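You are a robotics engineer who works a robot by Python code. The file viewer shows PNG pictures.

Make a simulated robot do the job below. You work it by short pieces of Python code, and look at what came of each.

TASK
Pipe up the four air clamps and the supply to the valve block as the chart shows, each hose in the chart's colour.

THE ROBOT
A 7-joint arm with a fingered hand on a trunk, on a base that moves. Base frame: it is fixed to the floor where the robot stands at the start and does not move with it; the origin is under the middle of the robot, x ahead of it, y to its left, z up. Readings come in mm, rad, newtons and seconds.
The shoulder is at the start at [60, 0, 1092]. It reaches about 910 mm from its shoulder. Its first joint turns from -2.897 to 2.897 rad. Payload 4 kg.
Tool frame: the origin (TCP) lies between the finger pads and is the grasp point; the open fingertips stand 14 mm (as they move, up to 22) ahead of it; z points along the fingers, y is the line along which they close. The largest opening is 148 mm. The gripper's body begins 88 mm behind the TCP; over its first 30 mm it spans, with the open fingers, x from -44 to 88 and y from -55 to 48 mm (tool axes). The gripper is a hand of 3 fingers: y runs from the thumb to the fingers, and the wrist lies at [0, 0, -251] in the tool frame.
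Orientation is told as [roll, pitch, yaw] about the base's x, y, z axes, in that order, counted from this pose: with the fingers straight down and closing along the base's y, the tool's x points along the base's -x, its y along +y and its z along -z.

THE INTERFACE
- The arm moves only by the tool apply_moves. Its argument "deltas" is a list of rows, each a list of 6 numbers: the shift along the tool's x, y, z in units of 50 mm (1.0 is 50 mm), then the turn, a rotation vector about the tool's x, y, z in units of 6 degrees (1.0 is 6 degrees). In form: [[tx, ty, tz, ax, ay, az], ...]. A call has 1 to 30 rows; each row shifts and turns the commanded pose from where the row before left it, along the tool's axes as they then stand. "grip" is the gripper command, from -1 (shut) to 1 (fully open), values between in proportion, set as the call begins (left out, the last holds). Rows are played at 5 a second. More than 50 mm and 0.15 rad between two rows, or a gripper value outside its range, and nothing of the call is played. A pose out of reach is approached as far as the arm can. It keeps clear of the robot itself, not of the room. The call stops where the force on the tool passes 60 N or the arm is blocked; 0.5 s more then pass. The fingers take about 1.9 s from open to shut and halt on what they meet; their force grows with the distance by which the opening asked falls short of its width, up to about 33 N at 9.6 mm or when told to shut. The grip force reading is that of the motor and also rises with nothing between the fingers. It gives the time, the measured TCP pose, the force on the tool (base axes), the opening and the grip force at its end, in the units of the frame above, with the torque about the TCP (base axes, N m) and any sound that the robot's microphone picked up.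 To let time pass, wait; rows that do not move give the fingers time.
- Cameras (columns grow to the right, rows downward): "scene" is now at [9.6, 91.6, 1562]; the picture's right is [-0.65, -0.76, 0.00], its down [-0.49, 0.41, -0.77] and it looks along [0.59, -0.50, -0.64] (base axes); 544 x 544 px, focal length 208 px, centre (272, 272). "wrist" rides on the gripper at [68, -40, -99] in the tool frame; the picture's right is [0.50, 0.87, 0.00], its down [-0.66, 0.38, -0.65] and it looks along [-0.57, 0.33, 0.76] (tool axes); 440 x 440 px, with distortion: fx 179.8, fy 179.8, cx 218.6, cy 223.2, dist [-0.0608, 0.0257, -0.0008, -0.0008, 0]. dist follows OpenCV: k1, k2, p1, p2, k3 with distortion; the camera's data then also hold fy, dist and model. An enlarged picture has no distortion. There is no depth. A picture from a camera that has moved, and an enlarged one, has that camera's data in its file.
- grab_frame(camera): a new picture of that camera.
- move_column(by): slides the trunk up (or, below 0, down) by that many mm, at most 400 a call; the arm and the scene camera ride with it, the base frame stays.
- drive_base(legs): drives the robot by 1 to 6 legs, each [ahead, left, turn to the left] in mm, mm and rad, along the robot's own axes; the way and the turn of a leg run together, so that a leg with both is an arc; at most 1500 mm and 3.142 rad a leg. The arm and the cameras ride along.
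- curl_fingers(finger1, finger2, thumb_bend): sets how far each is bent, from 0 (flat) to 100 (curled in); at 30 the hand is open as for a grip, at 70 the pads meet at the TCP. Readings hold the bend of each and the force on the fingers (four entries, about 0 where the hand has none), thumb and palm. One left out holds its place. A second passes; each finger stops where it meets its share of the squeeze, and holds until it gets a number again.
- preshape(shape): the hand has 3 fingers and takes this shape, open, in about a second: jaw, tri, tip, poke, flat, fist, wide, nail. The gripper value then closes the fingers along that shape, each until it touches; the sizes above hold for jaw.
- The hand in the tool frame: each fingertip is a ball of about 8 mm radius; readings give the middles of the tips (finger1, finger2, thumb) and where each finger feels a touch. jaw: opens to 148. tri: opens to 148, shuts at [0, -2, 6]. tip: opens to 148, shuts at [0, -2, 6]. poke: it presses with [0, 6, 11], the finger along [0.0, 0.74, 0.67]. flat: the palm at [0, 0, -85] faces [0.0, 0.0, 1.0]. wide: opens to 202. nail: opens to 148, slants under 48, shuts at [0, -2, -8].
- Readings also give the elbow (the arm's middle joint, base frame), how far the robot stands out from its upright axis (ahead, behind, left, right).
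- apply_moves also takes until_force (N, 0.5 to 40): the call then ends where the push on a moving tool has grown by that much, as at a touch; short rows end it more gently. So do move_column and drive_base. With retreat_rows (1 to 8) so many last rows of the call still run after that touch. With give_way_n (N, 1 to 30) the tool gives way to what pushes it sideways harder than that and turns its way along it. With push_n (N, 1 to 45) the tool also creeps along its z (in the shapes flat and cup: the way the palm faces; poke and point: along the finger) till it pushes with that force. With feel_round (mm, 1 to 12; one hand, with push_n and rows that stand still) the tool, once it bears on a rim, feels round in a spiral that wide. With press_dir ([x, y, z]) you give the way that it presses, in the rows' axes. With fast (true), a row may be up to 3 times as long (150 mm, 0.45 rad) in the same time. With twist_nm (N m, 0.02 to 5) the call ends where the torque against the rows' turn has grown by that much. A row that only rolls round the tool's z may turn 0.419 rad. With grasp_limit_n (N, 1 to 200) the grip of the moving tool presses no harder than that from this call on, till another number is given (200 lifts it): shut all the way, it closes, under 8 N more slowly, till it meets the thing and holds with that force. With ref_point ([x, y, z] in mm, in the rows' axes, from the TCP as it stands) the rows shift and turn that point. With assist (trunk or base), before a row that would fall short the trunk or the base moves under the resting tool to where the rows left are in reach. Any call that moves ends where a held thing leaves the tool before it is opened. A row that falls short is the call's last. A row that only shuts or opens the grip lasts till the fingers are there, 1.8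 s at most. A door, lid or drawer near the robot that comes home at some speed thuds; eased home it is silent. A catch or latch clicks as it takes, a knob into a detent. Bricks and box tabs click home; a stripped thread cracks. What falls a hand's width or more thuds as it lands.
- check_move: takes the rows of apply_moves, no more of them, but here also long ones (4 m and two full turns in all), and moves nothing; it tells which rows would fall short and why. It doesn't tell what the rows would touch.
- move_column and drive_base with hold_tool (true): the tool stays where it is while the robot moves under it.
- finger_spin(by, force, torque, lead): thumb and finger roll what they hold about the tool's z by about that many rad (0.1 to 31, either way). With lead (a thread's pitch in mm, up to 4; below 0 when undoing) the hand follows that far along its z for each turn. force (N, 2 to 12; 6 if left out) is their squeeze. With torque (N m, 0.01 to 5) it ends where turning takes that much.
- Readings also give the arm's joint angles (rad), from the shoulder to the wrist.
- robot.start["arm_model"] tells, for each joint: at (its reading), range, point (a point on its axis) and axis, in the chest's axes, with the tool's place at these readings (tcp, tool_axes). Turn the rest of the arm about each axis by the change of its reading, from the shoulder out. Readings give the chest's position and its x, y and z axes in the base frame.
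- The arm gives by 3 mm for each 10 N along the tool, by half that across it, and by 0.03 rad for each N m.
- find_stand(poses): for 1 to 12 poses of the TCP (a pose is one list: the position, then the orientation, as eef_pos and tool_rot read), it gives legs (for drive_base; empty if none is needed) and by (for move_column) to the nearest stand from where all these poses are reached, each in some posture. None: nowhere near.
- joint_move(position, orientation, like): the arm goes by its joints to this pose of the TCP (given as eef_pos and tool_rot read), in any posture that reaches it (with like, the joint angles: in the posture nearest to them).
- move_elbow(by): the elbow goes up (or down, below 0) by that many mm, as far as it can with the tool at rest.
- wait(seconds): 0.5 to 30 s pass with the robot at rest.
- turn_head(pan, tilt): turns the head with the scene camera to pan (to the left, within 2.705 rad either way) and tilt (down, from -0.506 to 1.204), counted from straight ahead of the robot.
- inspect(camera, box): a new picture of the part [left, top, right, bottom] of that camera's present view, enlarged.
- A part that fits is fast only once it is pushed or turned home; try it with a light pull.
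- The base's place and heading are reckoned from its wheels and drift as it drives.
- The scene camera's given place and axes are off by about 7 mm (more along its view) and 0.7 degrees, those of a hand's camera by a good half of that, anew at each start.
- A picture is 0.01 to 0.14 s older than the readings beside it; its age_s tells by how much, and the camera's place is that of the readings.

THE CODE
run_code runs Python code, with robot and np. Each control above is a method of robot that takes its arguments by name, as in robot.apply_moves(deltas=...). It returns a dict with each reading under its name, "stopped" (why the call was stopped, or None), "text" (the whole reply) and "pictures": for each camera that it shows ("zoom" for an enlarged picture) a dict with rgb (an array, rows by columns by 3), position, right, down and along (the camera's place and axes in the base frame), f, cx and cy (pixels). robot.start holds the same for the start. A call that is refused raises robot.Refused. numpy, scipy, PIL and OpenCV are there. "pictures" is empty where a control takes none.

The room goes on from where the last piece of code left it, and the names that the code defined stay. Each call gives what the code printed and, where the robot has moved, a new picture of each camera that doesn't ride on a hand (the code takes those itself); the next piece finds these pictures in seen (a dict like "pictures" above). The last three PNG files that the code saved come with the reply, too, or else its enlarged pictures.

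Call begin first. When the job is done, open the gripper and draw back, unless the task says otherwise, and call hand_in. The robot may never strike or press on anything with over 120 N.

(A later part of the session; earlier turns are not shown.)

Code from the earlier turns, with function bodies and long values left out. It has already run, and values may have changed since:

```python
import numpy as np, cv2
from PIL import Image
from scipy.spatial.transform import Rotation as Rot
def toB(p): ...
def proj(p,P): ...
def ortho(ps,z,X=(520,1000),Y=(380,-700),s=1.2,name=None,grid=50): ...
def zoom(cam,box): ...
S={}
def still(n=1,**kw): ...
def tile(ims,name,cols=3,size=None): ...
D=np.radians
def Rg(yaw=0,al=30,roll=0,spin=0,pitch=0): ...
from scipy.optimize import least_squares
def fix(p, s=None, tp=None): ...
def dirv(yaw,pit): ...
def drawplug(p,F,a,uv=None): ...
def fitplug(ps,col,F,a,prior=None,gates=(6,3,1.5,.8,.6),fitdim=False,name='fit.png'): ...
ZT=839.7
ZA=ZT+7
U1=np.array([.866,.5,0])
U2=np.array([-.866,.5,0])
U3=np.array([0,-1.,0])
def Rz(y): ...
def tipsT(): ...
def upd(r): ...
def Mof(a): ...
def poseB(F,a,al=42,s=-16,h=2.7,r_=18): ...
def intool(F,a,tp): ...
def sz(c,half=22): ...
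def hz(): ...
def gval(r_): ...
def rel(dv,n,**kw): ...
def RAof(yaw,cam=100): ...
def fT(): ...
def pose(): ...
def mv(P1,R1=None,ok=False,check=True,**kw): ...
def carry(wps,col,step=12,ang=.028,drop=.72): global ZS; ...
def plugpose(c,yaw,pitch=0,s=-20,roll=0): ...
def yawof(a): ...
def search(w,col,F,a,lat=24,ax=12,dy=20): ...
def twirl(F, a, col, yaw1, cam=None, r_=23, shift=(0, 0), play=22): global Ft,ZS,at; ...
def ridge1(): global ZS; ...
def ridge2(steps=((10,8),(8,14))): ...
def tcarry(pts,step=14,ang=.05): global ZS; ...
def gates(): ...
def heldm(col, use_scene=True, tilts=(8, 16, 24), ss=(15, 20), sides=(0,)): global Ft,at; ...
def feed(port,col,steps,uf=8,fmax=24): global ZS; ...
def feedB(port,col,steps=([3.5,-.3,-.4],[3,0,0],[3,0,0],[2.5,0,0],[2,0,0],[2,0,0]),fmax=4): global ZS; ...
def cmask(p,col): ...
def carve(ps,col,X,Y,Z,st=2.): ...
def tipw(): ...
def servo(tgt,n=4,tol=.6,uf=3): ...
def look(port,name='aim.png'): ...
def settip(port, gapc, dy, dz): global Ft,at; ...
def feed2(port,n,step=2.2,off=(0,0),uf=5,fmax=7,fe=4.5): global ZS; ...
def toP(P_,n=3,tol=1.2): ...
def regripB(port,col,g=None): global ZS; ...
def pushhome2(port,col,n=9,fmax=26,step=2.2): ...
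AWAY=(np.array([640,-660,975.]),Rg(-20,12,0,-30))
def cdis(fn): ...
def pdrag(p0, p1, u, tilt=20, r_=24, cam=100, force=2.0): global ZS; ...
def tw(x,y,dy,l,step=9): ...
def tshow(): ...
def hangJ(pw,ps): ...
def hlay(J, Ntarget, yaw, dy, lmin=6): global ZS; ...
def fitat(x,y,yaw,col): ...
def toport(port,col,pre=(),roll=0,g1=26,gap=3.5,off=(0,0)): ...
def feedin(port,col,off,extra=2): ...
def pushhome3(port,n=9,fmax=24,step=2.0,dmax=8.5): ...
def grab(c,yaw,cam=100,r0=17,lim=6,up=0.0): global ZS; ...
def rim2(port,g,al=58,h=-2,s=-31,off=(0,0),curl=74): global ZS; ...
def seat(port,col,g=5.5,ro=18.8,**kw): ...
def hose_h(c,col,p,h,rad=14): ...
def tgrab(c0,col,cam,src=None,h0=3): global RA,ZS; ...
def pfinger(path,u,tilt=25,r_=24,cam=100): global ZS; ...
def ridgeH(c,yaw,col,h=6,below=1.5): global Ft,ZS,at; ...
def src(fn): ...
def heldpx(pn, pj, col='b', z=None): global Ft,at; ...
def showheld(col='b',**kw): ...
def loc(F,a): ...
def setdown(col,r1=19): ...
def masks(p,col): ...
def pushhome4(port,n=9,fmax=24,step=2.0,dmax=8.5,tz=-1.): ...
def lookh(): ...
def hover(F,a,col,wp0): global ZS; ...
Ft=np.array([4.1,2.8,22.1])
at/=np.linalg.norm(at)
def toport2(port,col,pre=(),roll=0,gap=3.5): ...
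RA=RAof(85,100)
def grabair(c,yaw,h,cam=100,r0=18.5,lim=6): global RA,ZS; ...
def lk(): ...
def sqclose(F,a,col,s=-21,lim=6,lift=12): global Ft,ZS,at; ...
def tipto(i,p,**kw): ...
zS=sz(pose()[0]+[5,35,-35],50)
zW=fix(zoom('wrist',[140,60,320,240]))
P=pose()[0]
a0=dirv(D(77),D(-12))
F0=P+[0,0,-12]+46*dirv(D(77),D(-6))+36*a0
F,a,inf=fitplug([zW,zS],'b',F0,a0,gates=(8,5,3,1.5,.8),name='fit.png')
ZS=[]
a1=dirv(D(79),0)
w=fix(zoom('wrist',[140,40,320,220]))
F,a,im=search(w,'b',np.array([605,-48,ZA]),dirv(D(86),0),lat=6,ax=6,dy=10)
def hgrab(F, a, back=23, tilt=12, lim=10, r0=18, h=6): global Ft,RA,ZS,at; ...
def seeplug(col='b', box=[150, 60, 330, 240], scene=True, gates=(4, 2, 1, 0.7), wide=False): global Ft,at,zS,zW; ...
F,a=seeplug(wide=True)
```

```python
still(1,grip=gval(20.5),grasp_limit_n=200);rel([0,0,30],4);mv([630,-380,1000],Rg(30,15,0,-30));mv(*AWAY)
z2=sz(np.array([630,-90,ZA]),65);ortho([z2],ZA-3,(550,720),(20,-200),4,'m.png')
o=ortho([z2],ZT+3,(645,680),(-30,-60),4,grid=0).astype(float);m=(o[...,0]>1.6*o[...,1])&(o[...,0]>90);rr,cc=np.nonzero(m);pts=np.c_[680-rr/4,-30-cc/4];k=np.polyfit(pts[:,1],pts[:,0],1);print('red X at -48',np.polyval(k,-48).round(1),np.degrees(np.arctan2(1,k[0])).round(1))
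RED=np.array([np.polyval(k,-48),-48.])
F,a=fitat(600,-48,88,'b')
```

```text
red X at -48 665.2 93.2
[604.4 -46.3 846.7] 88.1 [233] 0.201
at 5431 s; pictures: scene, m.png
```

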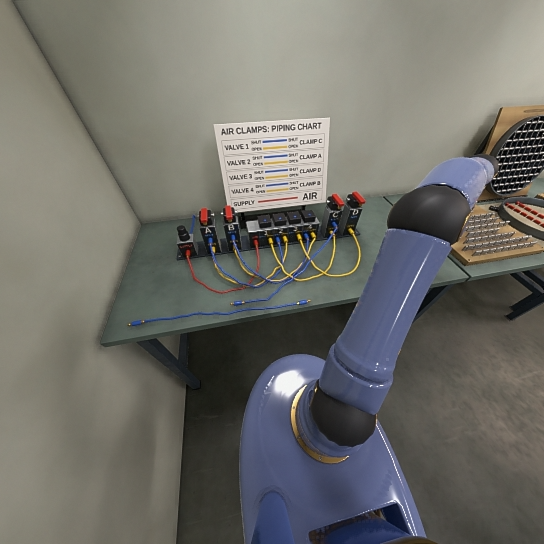

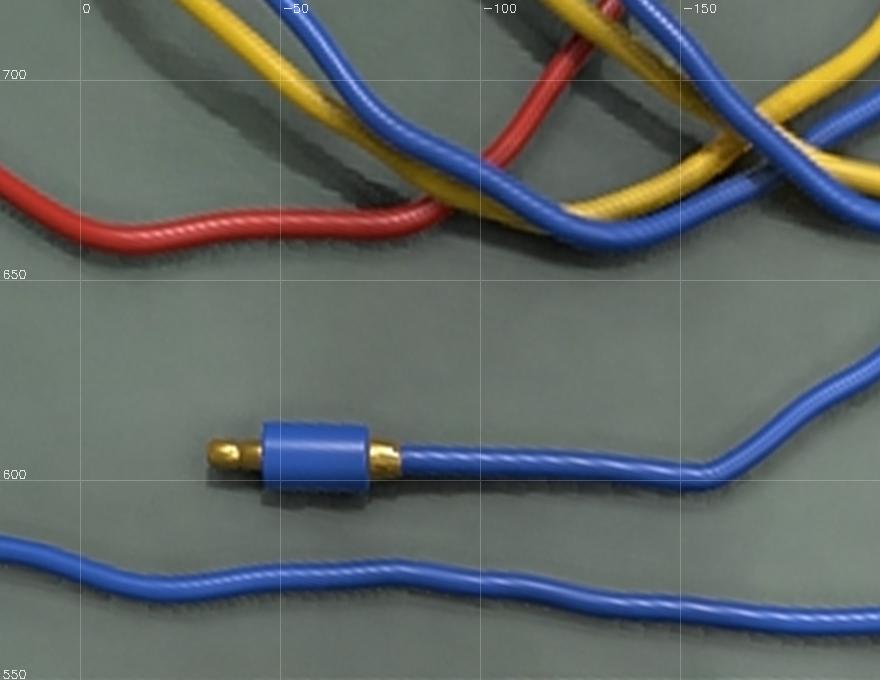

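```python
AL=44
r=hover(F,a,'b',[([630,-330,1000],Rg(35,20,0,-30)),([620,-110,965],Rg(72,36,0,-30))]);F,a=r
still(1,grip=gval(19))
sqclose(F,a,'b');showheld('b',gates=(3,1.5,.8,.6),sa=.15)
```

```text
44 every row is in reach
[0.08, 0.312, 0.065, 2.238, 1.033, 0.908, -1.304]
refit [-3.1 -0.6 -0. ] [0.038 0.999 0.001] [164] 0.165
[[0.4, -2.0, 34.7], [-22.2, -20.0, 13.5], [-21.3, 14.8, 13.2]]
over [[-6.2, 1.0, 22.1], [-21.1, -10.2, 7.9], [-21.2, 13.5, 8.5]]
down [-1.2 -2.2  1.4] [0.1, 0.0, 0.0, 0.1, 0.1, 0.0] [[-3.6, 0.1, 21.5], [-23.6, -12.6, 3.4], [-22.8, 16.1, 4.0]] [ 0.   0.  -0.8]
half [0.0, 2.4, 0.0, 0.0, 2.1, 0.1] [[-9.7, 0.2, 17.9], [-21.2, -13.1, 4.1], [-21.9, 12.7, 5.1]] [0.9 0.4 1.1]
closed [0.1, 2.7, 0.0, 0.0, 2.2, 0.0] [[-9.7, 0.1, 18.0], [-21.2, -13.2, 4.2], [-22.8, 12.6, 4.8]] [ 0.2 -0.2  1.6]
pressed [0.0, 3.2, 0.0, 0.0, 3.0, 0.1] [[-9.6, 0.0, 17.4], [-21.1, -13.3, 3.6], [-22.7, 12.5, 4.2]] [0.1 0.2 3.3]
up [0.1, 2.1, 0.1, 0.0, 2.0, 0.0] [69.0, 67.0, 65.0]
held [0.2, 4.1, 0.0, 0.0, 4.2, 0.0] [72.0, 68.0, 66.0]
contacts s [-24.5 -24.3] Ft [ 7.6  4.1 23.8] axis [0.978 0.046 0.201] tilt to z 48.7 [96] 0.125
F [601.1 -44.9 862.1] yaw 90.3 pitch 2.8 [[-14.8, -0.3, 16.0], [-24.6, -10.3, 5.3], [-23.4, 12.7, 4.2]] [0.2, 4.1, 0.0, 0.0, 4.2, 0.0]
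at 5455 s; pictures: scene, fit.png, t.png, o.png
```

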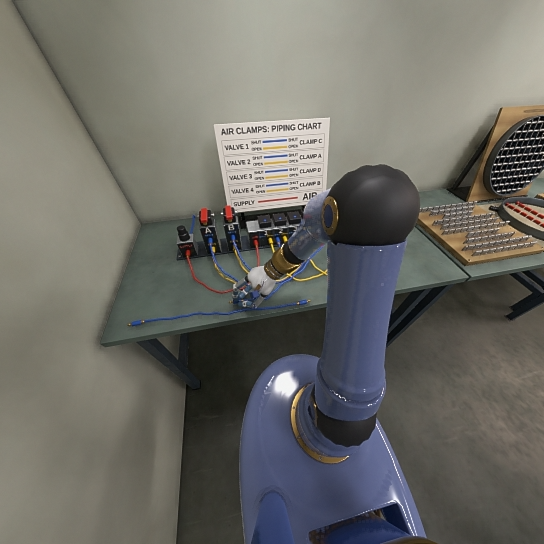

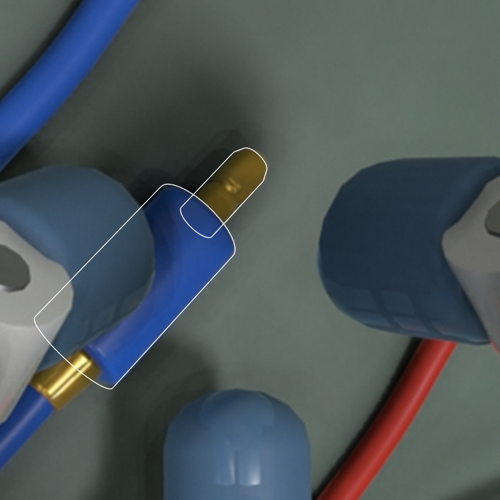

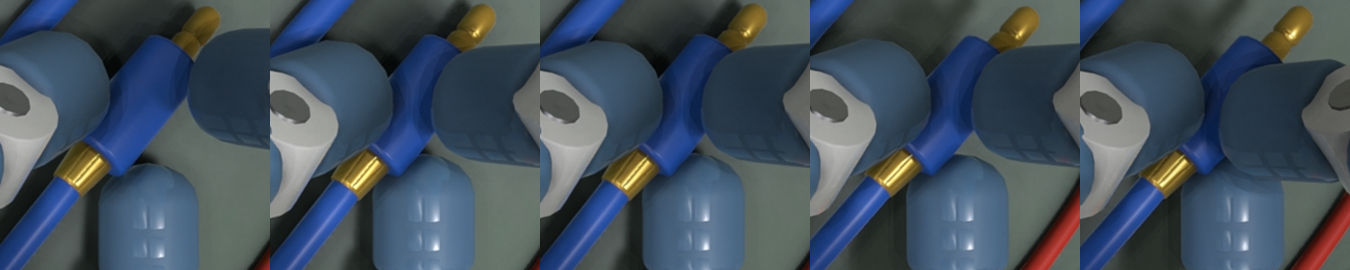

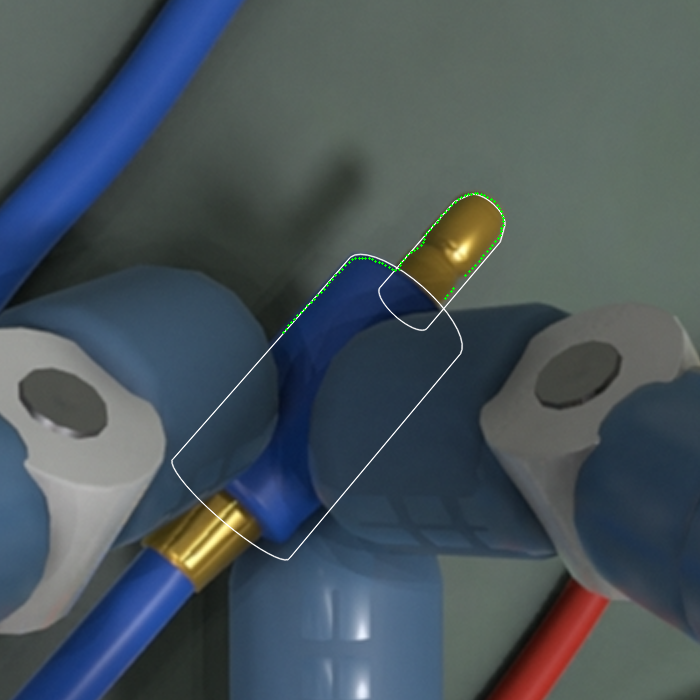

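```python
carry([plugpose((622,-62,ZA+16),82),plugpose((642,-56,ZA+17),72)],'b',step=5,ang=.03,drop=.6)
def redline(Y0,half=16,X=(640,685)):
    w=fix(zoom('wrist',[140,100,320,280]));o=ortho([w],ZT+3,X,(Y0+half,Y0-half),4,grid=0).astype(float);m=(o[...,0]>1.6*o[...,1])&(o[...,0]>70)
    rr,cc=np.nonzero(m);pts=np.c_[X[1]-rr/4,Y0+half-cc/4];Image.fromarray(ortho([w],ZT+3,(620,700),(0,-90),6)).save('m.png')
    ys=np.unique(cc);mid=[(Y0+half-c_/4,X[1]-rr[cc==c_].mean()/4,(cc==c_).sum()/4) for c_ in ys[::10]];print(np.round(mid,1).tolist())
redline(-35,25)
showheld('b',gates=(2,1.5,.8,.6),sa=.15)
```

```text
[621. -63. 875.] 4.8 0.0 [72.0, 67.0, 66.0] [0.051, 0.269, 0.07, 2.265, 1.098, 0.787, -1.204]
[640. -58. 875.] 4.6 0.0 [72.0, 67.0, 66.0] [0.033, 0.253, 0.086, 2.288, 1.227, 0.684, -1.141]
[[-10.0, 659.6, 7.0], [-12.5, 659.6, 7.0], [-15.0, 659.8, 6.8], [-17.5, 659.9, 7.0], [-20.0, 660.4, 7.0], [-22.5, 661.1, 6.0], [-25.0, 660.9, 4.5], [-27.5, 660.4, 2.5]]
contacts s [-24.9 -23.8] Ft [ 6.6  5.2 24.7] axis [ 0.973 -0.004  0.23 ] tilt to z 50.3 [100] 0.159
F [648.7 -37.5 862.4] yaw 69.3 pitch 1.9 [[-14.7, 0.9, 17.3], [-24.3, -10.3, 4.9], [-24.3, 13.0, 5.4]] [0.0, 4.6, 0.1, 0.0, 4.6, 0.0]
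at 5460 s; pictures: scene, t.png, m.png, o.png
```

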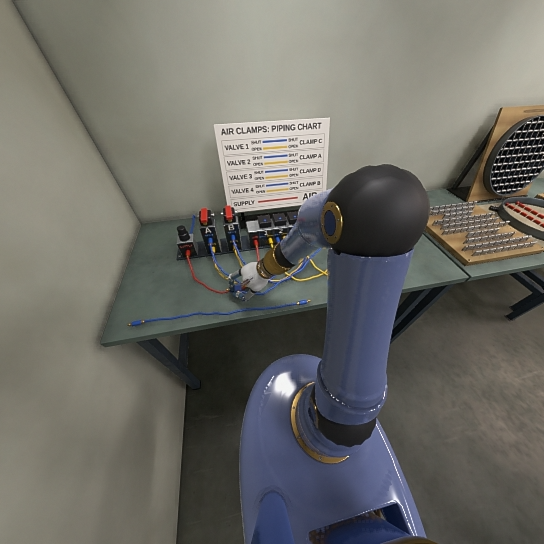

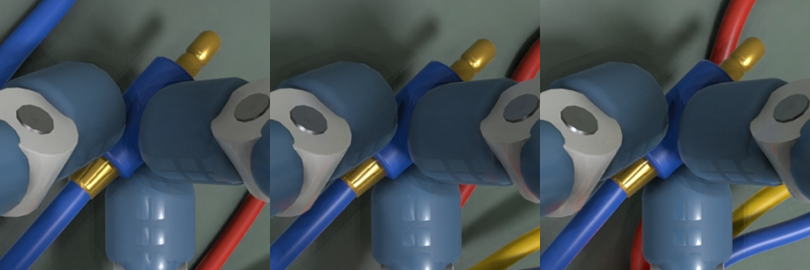

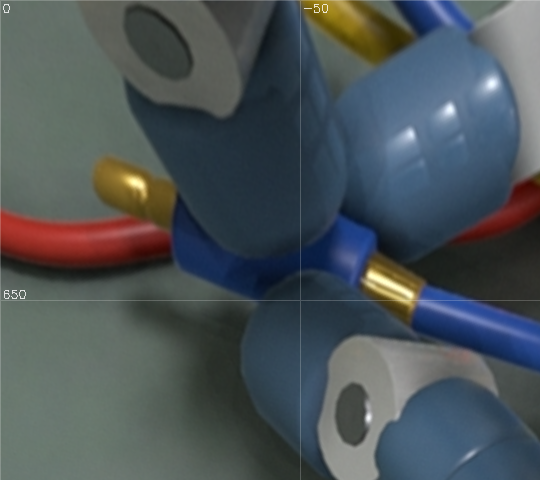

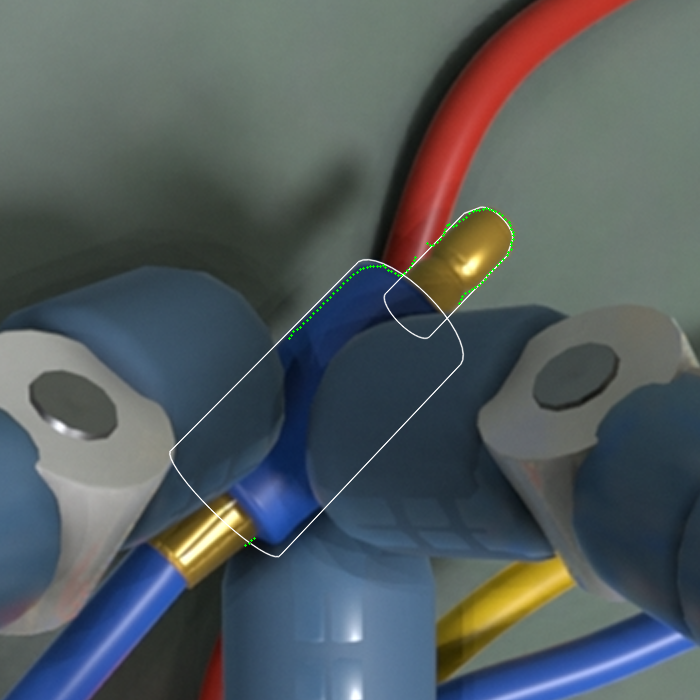

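```python
RED=np.array([663.4,-48.])
def ridgerest(c,yaw,s=-16,h=6):
    global ZS
    mv(*plugpose((c[0],c[1],ZA+h+6),yaw,s=s),step=5,ang=.03);still(1);ZS=[hz()]
    for i in range(2):
        P,R=pose();e=np.array(c)-(P+R@(Ft+s*at))[:2]
        if np.linalg.norm(e)<.8: break
        rel([e[0]*.8,e[1]*.8,-.5],2);still(1)
    r=rel([0,0,-10],8,until_force=2);still(1);P,R=pose();cc=P+R@(Ft+s*at);print('rest',cc.round(1),round(cc[2]-ZA,1),r['stopped'] is not None,fT(),S['finger forces']);ZS.append(hz())
ridgerest(RED,64);showheld('b',gates=(2,1.5,.8,.6),sa=.15);tile([z_['rgb'][90:410,40:360] for z_ in ZS],'t.png',3,330)
```

```text
rest [662.4 -47.6 852.1] 5.4 True [ 0.7 -0.1  2.3] [0.8, 3.5, 0.0, 0.0, 3.5, 0.0]
contacts s [-15.4 -26.3 -26.8] Ft [ 8.4  7.4 26.9] axis [ 0.979 -0.05   0.196] tilt to z 48.4 [21] 0.173
F [671.9 -30.6 852. ] yaw 61.3 pitch -2.2 [[-19.0, 0.8, 15.7], [-24.8, -10.6, 7.2], [-28.0, 12.4, 4.3]] [0.8, 3.5, 0.0, 0.0, 3.5, 0.0]
at 5464 s; pictures: scene, o.png, t.png
```

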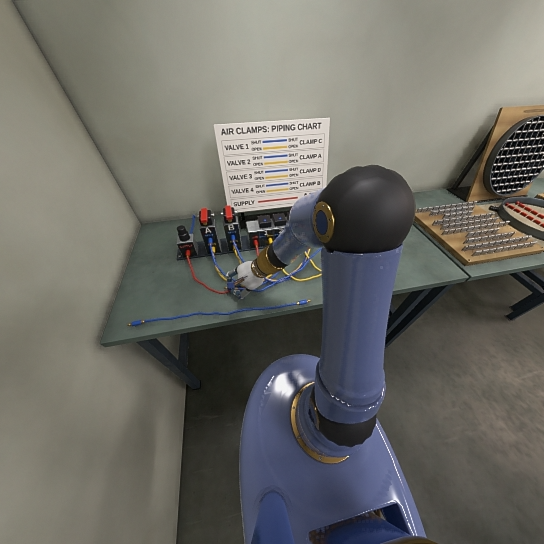

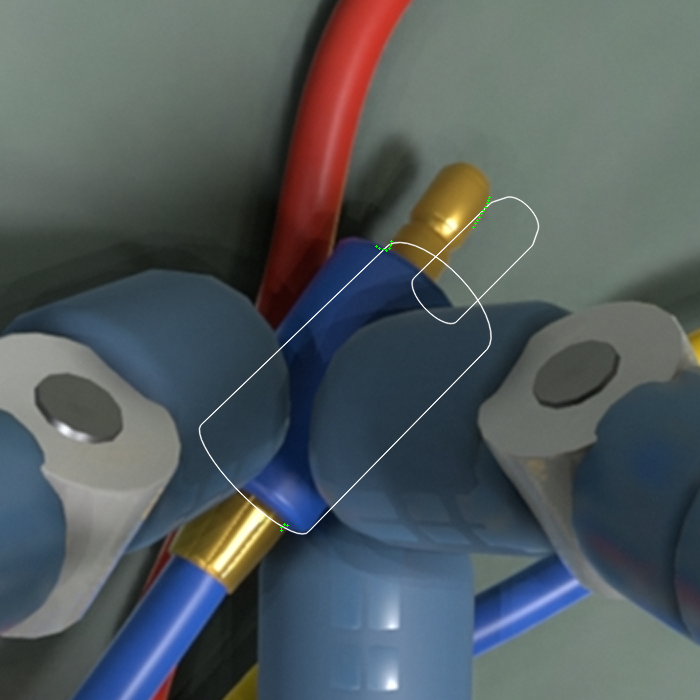

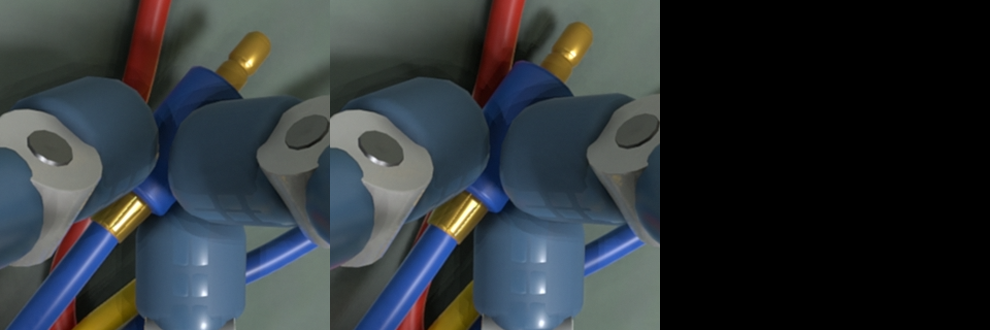

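```python
heldpx((462,190),(203,572));Image.open('o.png').save('fit.png');P,R=pose();Fw=P+R@Ft;aw=R@at
ZS=[hz()]
upd(robot.curl_fingers(finger1=65));ZS.append(hz());print(S['finger forces'],S['bend'])
upd(robot.curl_fingers(finger1=65,finger2=66,thumb_bend=65));ZS.append(hz());print(S['finger forces'],S['bend'],fT())
z=ZS[-1];pr=lambda F_,a_:np.r_[(F_-Fw)/5,(a_-aw)/.25]
F,a,inf=fitplug([z],'b',Fw,aw,prior=pr,gates=(4,2,1,.7),name=None);print(F.round(1),round(F[2]-ZA,1),round(yawof(a),1),np.degrees(np.arcsin(a[2])).round(1),inf['n'],loc(F,a))
Image.fromarray(inf['ims'][0][60:760,100:800]).save('o.png');tile([z_['rgb'][90:410,40:360] for z_ in ZS],'t.png',3,330)
```

```text
[-0.2  0.  -0.5 -0.6 -0.5 -0.6  0.5]
contacts s [-13.2 -25.2 -23.3] Ft [ 8.6  2.9 25.6] axis [0.976 0.143 0.166] tilt to z 47.2 [107] 0.129
F [667.2 -31.  851.7] yaw 72.4 pitch -3.8 [[-17.1, 0.0, 15.6], [-24.8, -10.0, 6.8], [-23.4, 13.3, 4.2]] [0.8, 3.5, 0.0, 0.0, 3.5, 0.0]
[0.0, 3.2, 0.0, 0.0, 3.4, 0.0] [70.0, 68.0, 66.0]
[0.1, 0.0, 0.0, 0.0, 0.2, 0.1] [65.0, 67.0, 65.0] [0.5 1.2 1.4]
[667.6 -31.2 851.2] 4.5 73.6 6.8 [156] [[-3.6, -0.1, 20.7], [-25.2, -10.5, 10.6], [-22.0, 17.6, 7.1]]
at 5467 s; pictures: scene, fit.png, o.png, t.png
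```

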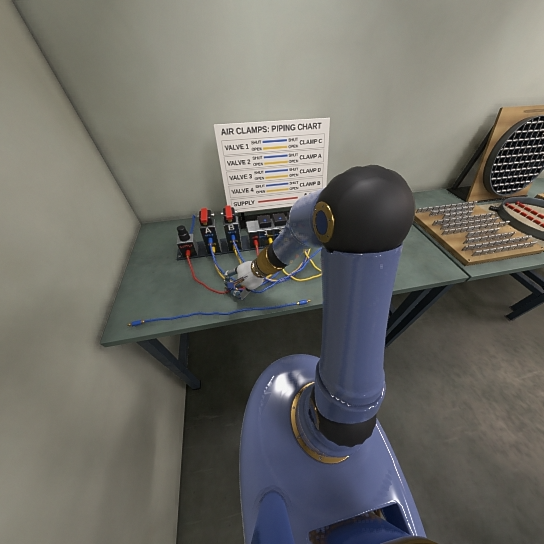

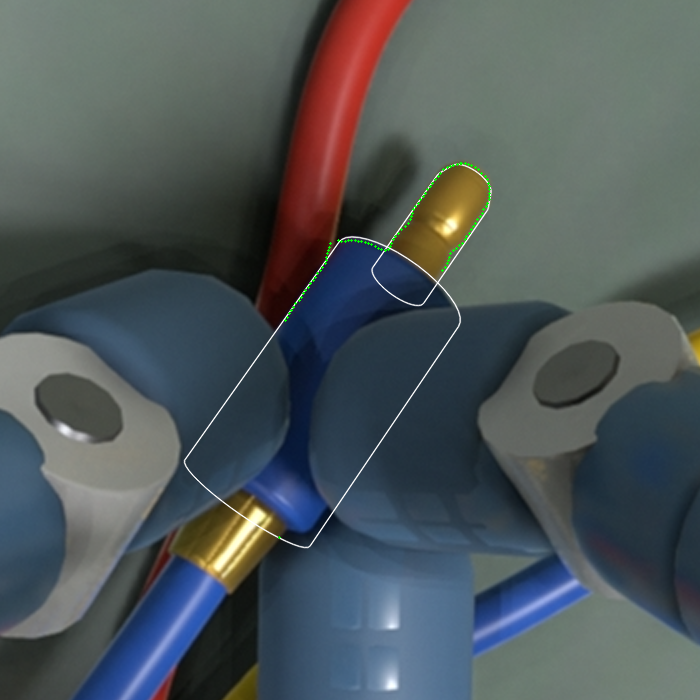

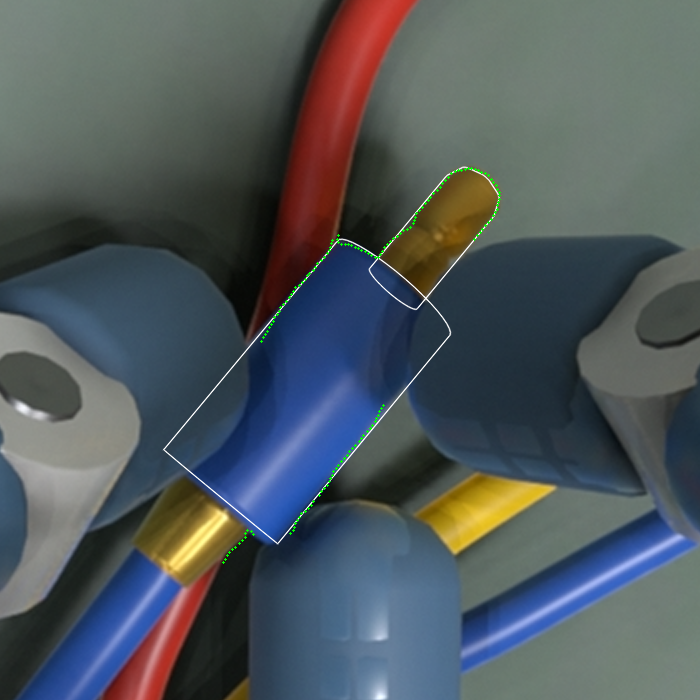

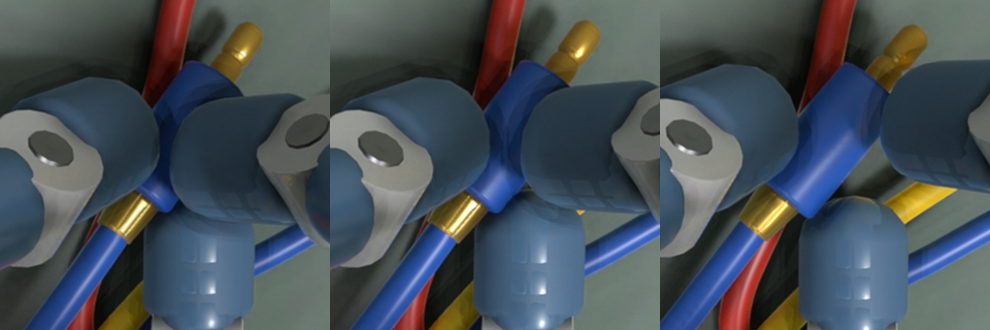

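```python
zS=sz(F-10*a,20);rd=dirv(D(93),0);r0_=np.r_[RED,ZT+3]
def onridge(F_,a_):
    n=np.cross(a_,rd);n/=np.linalg.norm(n);return abs((F_-r0_)@n)
def pr2(F_,a_): return np.r_[(F_-F)/6,(a_-a)/.3,(onridge(F_,a_)-9.8)/.1]
F2,a2,inf=fitplug([z],'b',F,a,prior=pr2,gates=(3,2,1,.7),name=None);print(F2.round(1),round(F2[2]-ZA,1),round(yawof(a2),1),np.degrees(np.arcsin(a2[2])).round(1),inf['n'],inf['rms'],loc(F2,a2),onridge(F,a))
tile([inf['ims'][0][60:760,100:800],drawplug(zS,F2,a2)],'o.png',2,600)
```

```text
[665.8 -31.8 853.7] 7.0 72.2 5.3 [160] 0.152 [[-3.2, -1.7, 18.1], [-24.3, -12.7, 7.4], [-21.7, 15.5, 4.1]] 6.308021888584273
at 5467 s; pictures: o.png
```

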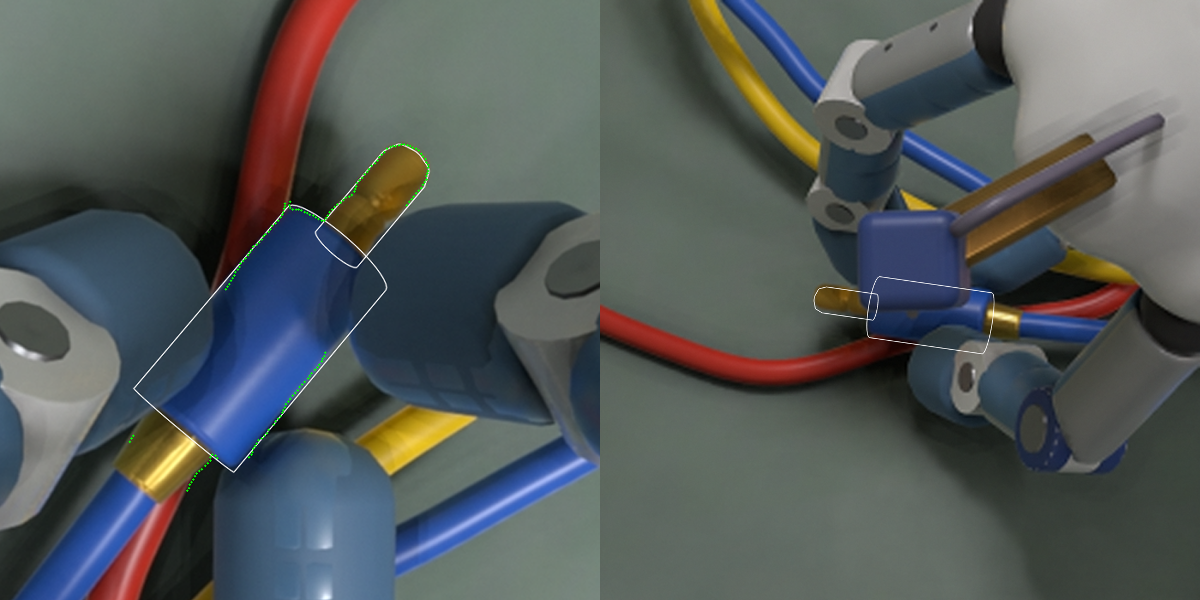

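```python
F,a=F2,a2
still(1,grip=gval(18.5),grasp_limit_n=200);still(1);ZS=[hz()];print(loc(F,a),S['finger forces'])
def rfit(F,a):
    z=hz();pr=lambda F_,a_:np.r_[(F_-F)/6,(a_-a)/.3,(onridge(F_,a_)-9.8)/.1]
    F2,a2,inf=fitplug([z],'b',F,a,prior=pr,gates=(3,2,1,.7),name=None);print('plug',F2.round(1),round(F2[2]-ZA,1),round(yawof(a2),1),np.degrees(np.arcsin(a2[2])).round(1),inf['n'],inf['rms'],loc(F2,a2));Image.fromarray(inf['ims'][0][60:760,100:800]).save('o.png');return F2,a2
F,a=rfit(F,a)
P_,R_=poseB(F,a,44,s=-20,h=4,r_=18.5);mv(P_,R_,step=2,ang=.025,until_force=2.5);toP(P_,tol=.8);ZS.append(hz());F,a=rfit(F,a);tile([z_['rgb'][90:410,40:360] for z_ in ZS],'t.png',3,330)
```

```text
[[-2.0, -2.7, 18.7], [-26.6, -16.1, 2.5], [-22.2, 15.9, 3.5]] [0.1, 0.1, 0.1, 0.0, 0.1, 0.0]
plug [664.1 -31.4 853.3] 6.6 73.3 5.2 [193] 0.17 [[-1.9, -4.4, 19.1], [-26.7, -17.3, 2.9], [-21.8, 14.6, 3.9]]
plug [663.4 -29.9 855.2] 8.5 69.5 15.0 [65] 0.224 [[2.1, -1.6, 20.4], [-19.4, -17.5, 4.3], [-21.4, 13.2, 5.7]]
at 5473 s; pictures: scene, o.png, t.png
```

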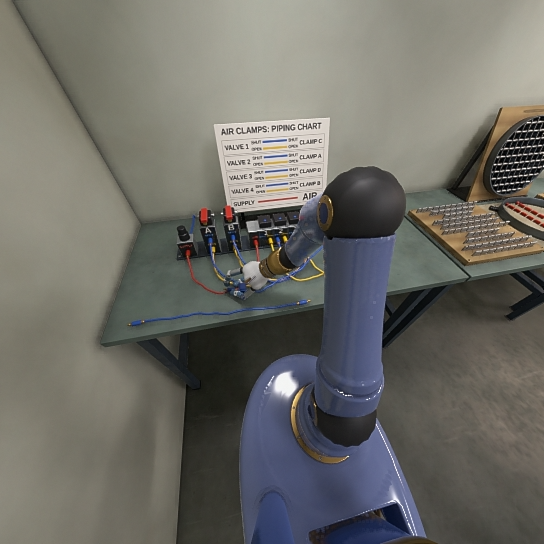

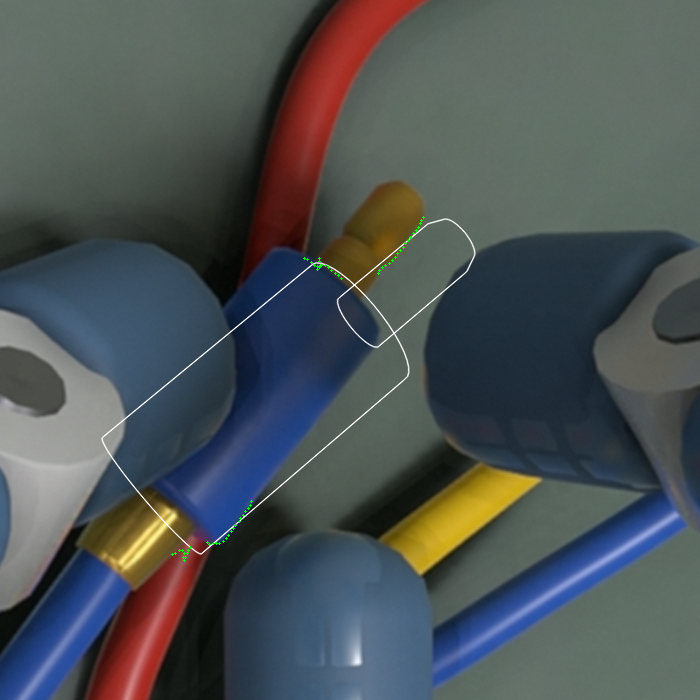

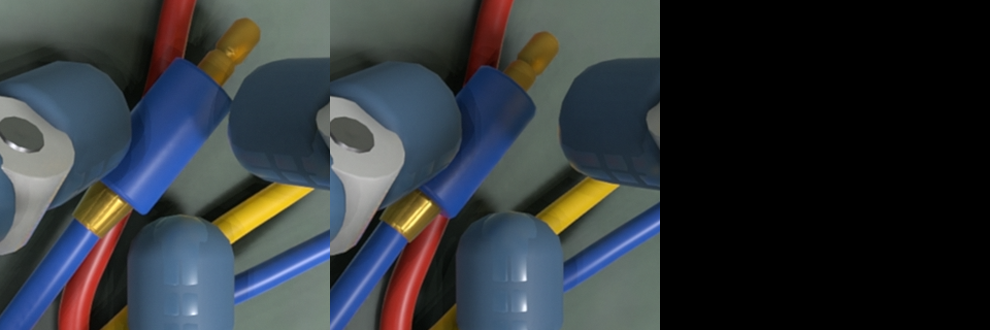

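```python
z=hz();zS=sz(np.array([658,-42,ZA+5]),20)
def pxfit(z,pn,pj,F0,a0,extra=None):
    un=(np.array(pn)+[100,60])/2;uj=(np.array(pj)+[100,60])/2
    def f(x):
        a_=dirv(*x[3:]);return np.r_[(proj(z,toB(x[:3]+11*a_))-un)/2,(proj(z,toB(x[:3]-35*a_))-uj)/3,extra(x[:3],a_)]
    x=least_squares(f,np.r_[F0,np.arctan2(a0[1],a0[0]),np.arcsin(a0[2])]).x;return x[:3],dirv(*x[3:])
F,a=pxfit(z,(396,208),(106,568),F2,a2,lambda F_,a_:[(F_[2]-ZA-5)/2,(a_[2]-.08)/.05])
F1,a1=F,a;F,a,inf=fitplug([z,zS],'b',F,a,prior=lambda F_,a_:np.r_[(F_-F1)/5,(a_-a1)/.2],gates=(3,2,1,.7),name=None)
print('plug',F.round(1),round(F[2]-ZA,1),round(yawof(a),1),np.degrees(np.arcsin(a[2])).round(1),inf['n'],inf['rms'],loc(F,a),onridge(F,a),S['finger forces'])
tile([inf['ims'][0][60:760,100:800],inf['ims'][1]],'o.png',2,600)
```

```text
plug [662.7 -27.6 849.6] 2.9 79.4 10.1 [164, 28] 0.169 [[-1.0, -2.1, 26.5], [-23.5, -15.0, 9.0], [-20.4, 15.6, 9.2]] 5.269381377750575 [0.0, 0.1, 0.1, 0.1, 0.1, 0.0]
at 5473 s; pictures: o.png
```

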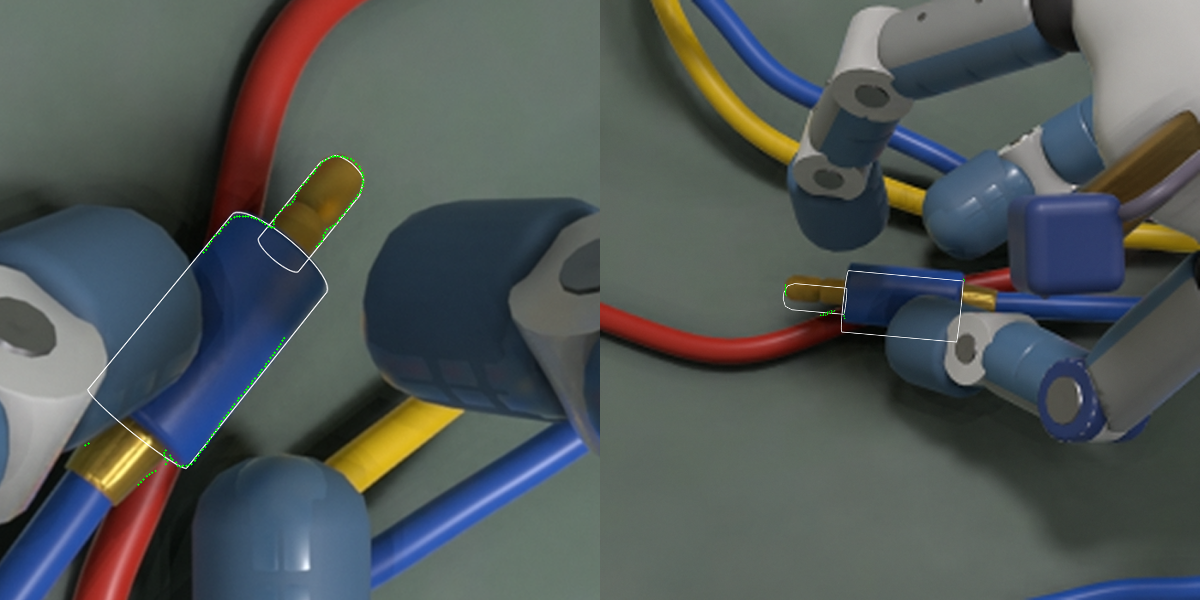

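```python
F1,a1=F,a;F,a,inf=fitplug([z],'b',F1+[-1.5,-1,3],a1,prior=lambda F_,a_:np.r_[(F_-F1)/6,(a_-a1)/.2,(F_[2]-ZA-6.3)/.1],gates=(2,1,.7),name=None)
print('plug',F.round(1),round(yawof(a),1),np.degrees(np.arcsin(a[2])).round(1),loc(F,a),onridge(F,a))
ah=dirv(D(yawof(a)),D(5));c=F-20*a;P_,R_=poseB(c+20*ah,ah,44,s=-20,h=2.5,r_=18.5)
mv(P_,R_,step=2,ang=.025,until_force=2.5);toP(P_,tol=.8);ZS=[hz()];print('over',loc(F,a),(tipsT()[:,2]-ZA).round(1))
r=rel([0,0,-7],6,until_force=2);still(1);print('down',r['stopped'] is not None,loc(F,a),(tipsT()[:,2]-ZA).round(1),S['finger forces'],fT());ZS.append(hz())
still(1,grip=gval(16.3),grasp_limit_n=4);still(1);print('half',loc(F,a),(tipsT()[:,2]-ZA).round(1),S['finger forces'],fT());ZS.append(hz())
tile([z_['rgb'][90:410,40:360] for z_ in ZS],'t.png',3,400)
```

```text
plug [660.  -29.3 853. ] 77.6 8.6 [[0.1, -4.5, 22.7], [-21.5, -17.9, 4.6], [-19.3, 12.7, 5.1]] 10.129005268516602
over [[0.7, -0.6, 19.8], [-20.9, -16.4, 2.2], [-20.2, 15.3, 2.6]] [25.9  5.3  5.8]
down True [[0.5, -0.1, 19.6], [-20.5, -16.0, 2.6], [-20.5, 16.6, 1.8]] [25.8  5.7  5. ] [0.0, 0.0, 0.1, 0.0, 0.1, 0.0] [0.4 0.7 3.7]
half [[-1.3, -0.0, 17.4], [-19.5, -14.9, 2.7], [-19.8, 13.9, 2.0]] [23.3  6.   5.3] [0.1, 0.0, 0.1, 0.1, 0.2, 0.1] [ 0.1 -0.2  2.3]
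at 5479 s; pictures: scene, t.png
```

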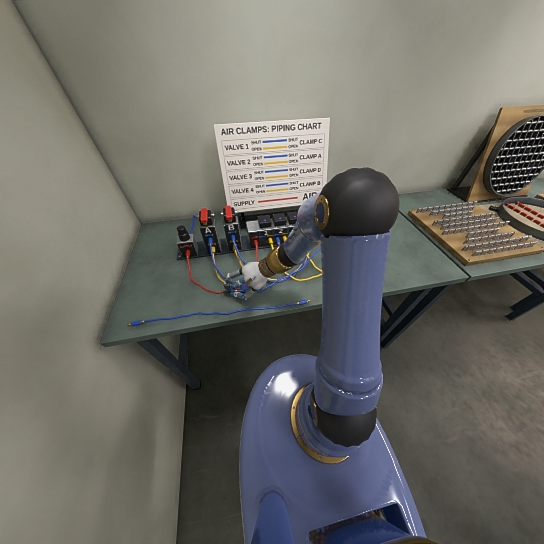

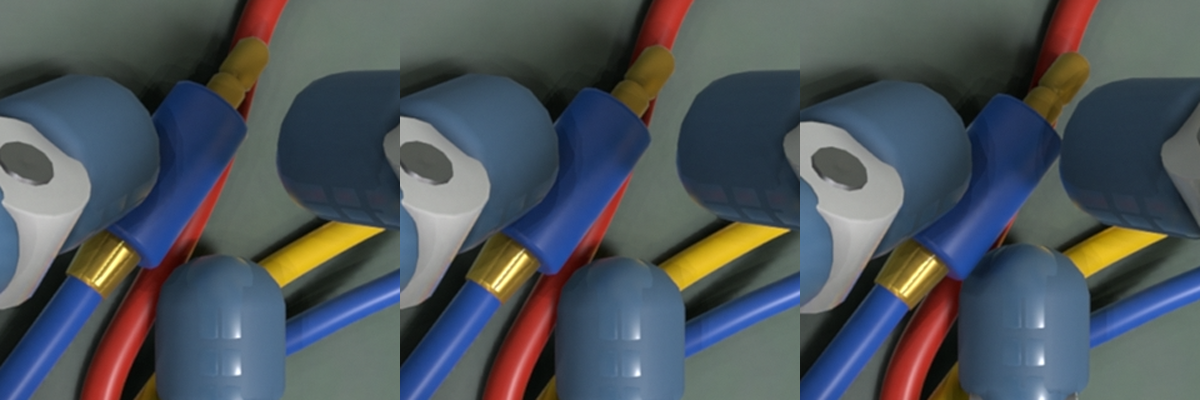

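```python
still(1,grip=gval(19),grasp_limit_n=200);still(1);rel([-3,-6,22],4);rel([0,-10,35],5)
mv([630,-200,975],Rg(55,30,0,-30));mv([630,-380,1000],Rg(30,15,0,-30));mv(*AWAY)
z2=sz(np.array([630,-110,ZA]),75);ortho([z2],ZA-2,(550,720),(20,-240),4,'o.png')
```

```text
at 5488 s; pictures: scene, o.png
```

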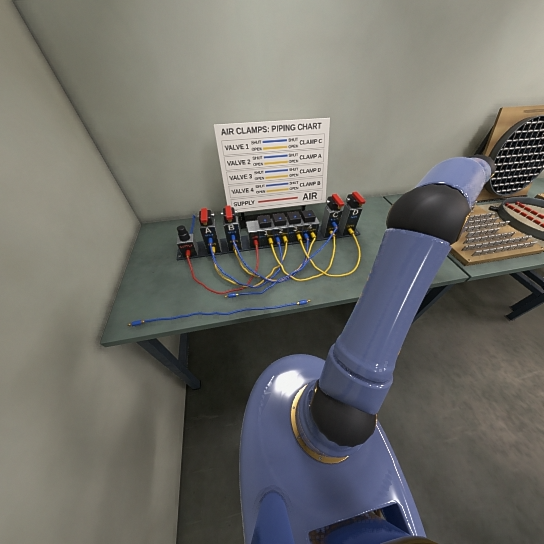

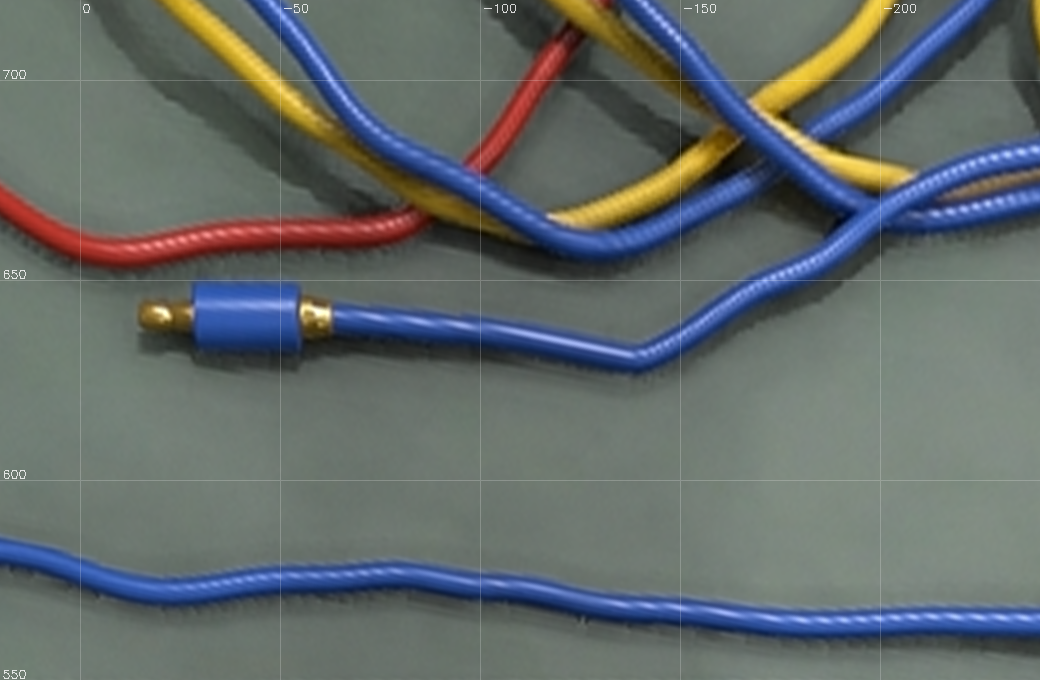

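```python
BOX=[150,70,320,240]
def hgrab(F,a,back=25,lim=8,r0=18):
    global RA,ZS,Ft,at
    yw=yawof(a);n_=np.array([-a[1],a[0],0]);RA=RAof(yw,yw+30)
    lat=np.array([RA@U@n_ for U in(U1,U2,U3)]);sg=np.sign(lat[np.abs(lat).argmax()]);c=F-(36+back)*a
    PA=np.r_[c[:2],ZT+15.3]-n_*sg*3
    still(1,grip=gval(r0),grasp_limit_n=200);mv(PA+[0,0,60],RA);mv(PA+[0,0,20],RA,step=6);still(1)
    w=fix(zoom('wrist',BOX));F,a,im=search(w,'b',F,a,lat=4,ax=3,dy=5);c=F-(36+back)*a;PA=np.r_[c[:2],ZT+15.3]-n_*sg*3
    mv(PA+[0,0,12],RA,step=4);toP(PA+[0,0,11],tol=.8);ZS=[hz()];T=lambda:((tipsT()-np.r_[c[:2],ZT])@Mof(a)).round(1).tolist()
    r=rel([0,0,-17],9,until_force=3);still(1)
    for i in range(4):
        if fT()[2]>2: break
        rel([0,0,-1.2],1);still(1)
    print('down',T(),fT());ZS.append(hz())
    still(1,grip=-1,grasp_limit_n=lim);still(2);print(S['bend'],S['finger forces'],S['grasp_force'],T(),fT());ZS.append(hz())
    Ft,at=intool(F,a,pose());rel([0,0,24],5);still(1);print(S['bend'],S['finger forces'],S['grasp_force']);ZS.append(hz());tile([z_['rgb'] for z_ in ZS],'t.png',4,300)
F,a=fitat(640,-28,89,'b')
mv([630,-380,985],RAof(90,100))
hgrab(F,a);F,a=seeplug(box=BOX,wide=True)
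```

```text
[639.6 -29.2 846.7] 89.4 [220] 0.204
search [638.4 -28.9 846.6] 90.1 [219] 0.206
down [[15.5, -12.1, 12.0], [-14.7, -11.2, 11.9], [-0.0, 14.0, 11.5]] [-0.2  0.7  2.2]
[71.0, 70.0, 70.0] [0.0, 0.0, 0.0, 0.0, 0.0, 0.1] 7.5 [[3.0, -6.3, 12.0], [-6.3, -6.4, 9.8], [-0.8, 5.3, 10.0]] [-0.5 -0.3  1.5]
[71.0, 70.0, 70.0] [0.0, 0.1, 0.1, 0.0, 0.0, 0.0] 8.2
F [634.3 -29.1 867.5] yaw 95.3 pitch -3.5 [186, 196] 0.166 Ft [60.6 -6.5 12.6] [ 0.993 -0.1    0.067] [71.0, 70.0, 70.0] 8.2
at 5507 s; pictures: scene, t.png, fit.png
```

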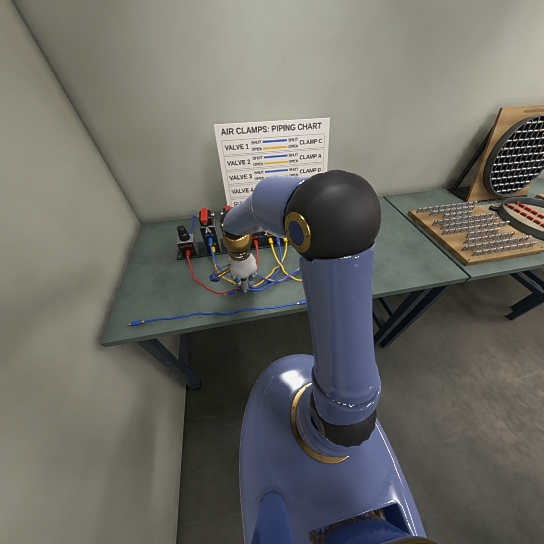

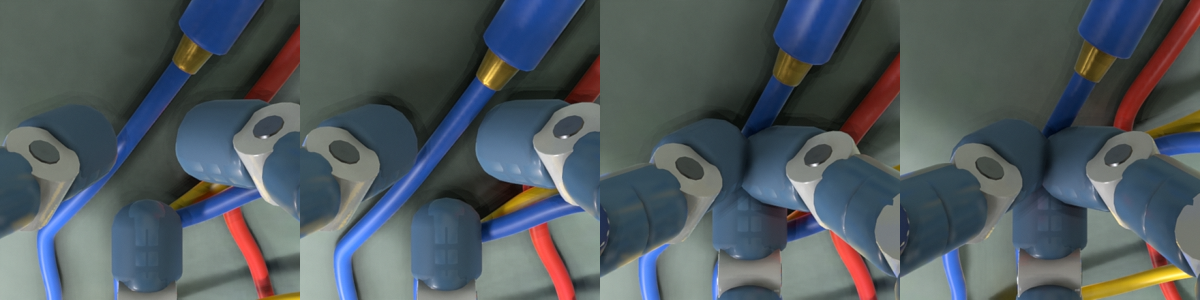

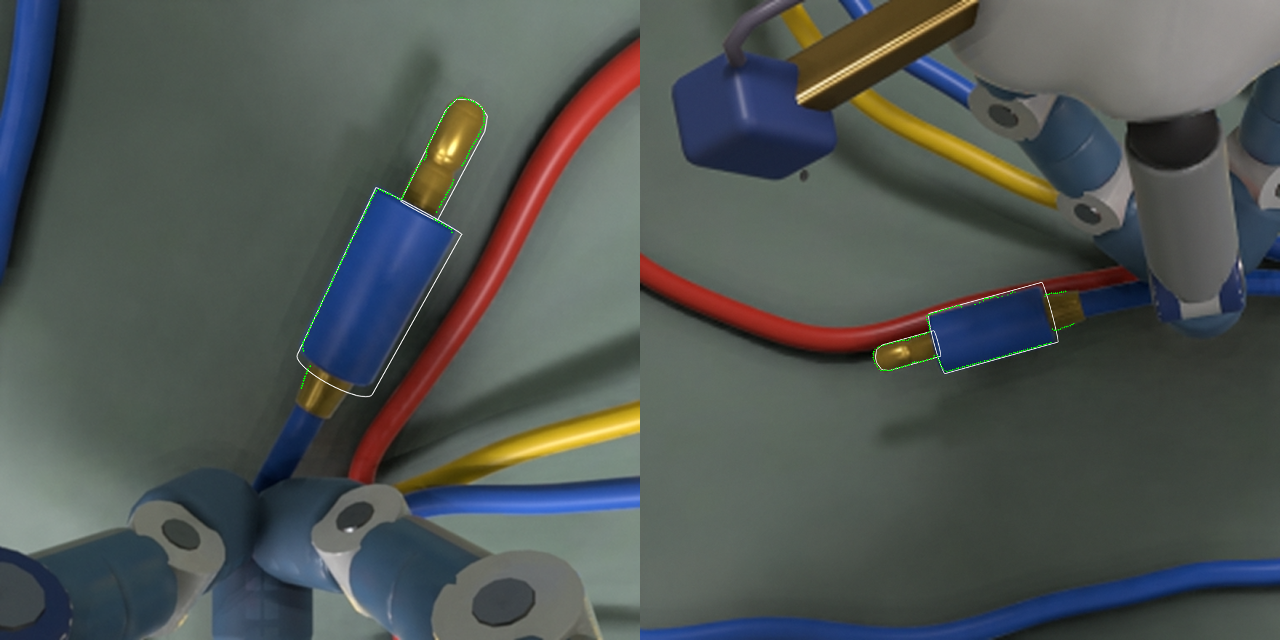

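```python
P=pose()[0];mv([614,P[1]-8,P[2]],step=5);r=rel([0,0,-26],10,until_force=2.5);still(1);print((tipsT()[:,2]-ZT).round(1),fT())
still(1,grip=gval(15.5),grasp_limit_n=200);still(1);ZS=[hz()]
for i in range(4):
    if fT()[2]>2.5: break
    rel([0,0,-1.5],2);still(1)
print('down',(tipsT()[:,2]-ZT).round(1),fT());ZS.append(hz())
w=fix(zoom('wrist',BOX));P,R=pose();Fg=P+R@Ft;Fg[2]=ZA;F,a,im=search(w,'b',Fg,dirv(D(92),0),lat=8,ax=3,dy=10);c=F-61*a
print('tips',((tipsT()-np.r_[c[:2],ZT])@Mof(a)).round(1).tolist())
tile([z_['rgb'] for z_ in ZS]+[im],'t.png',3,400)
```

```text
[12.4 10.7 10.4] [0.3 0.7 0.1]
down [7.1 6.8 6.8] [-1.6  0.5  7.5]
search [605.3 -37.4 846.6] 95.5 [276] 0.219
tips [[12.4, -12.1, 7.1], [-14.8, -9.4, 6.8], [0.6, 11.7, 6.8]]
at 5516 s; pictures: scene, t.png
```

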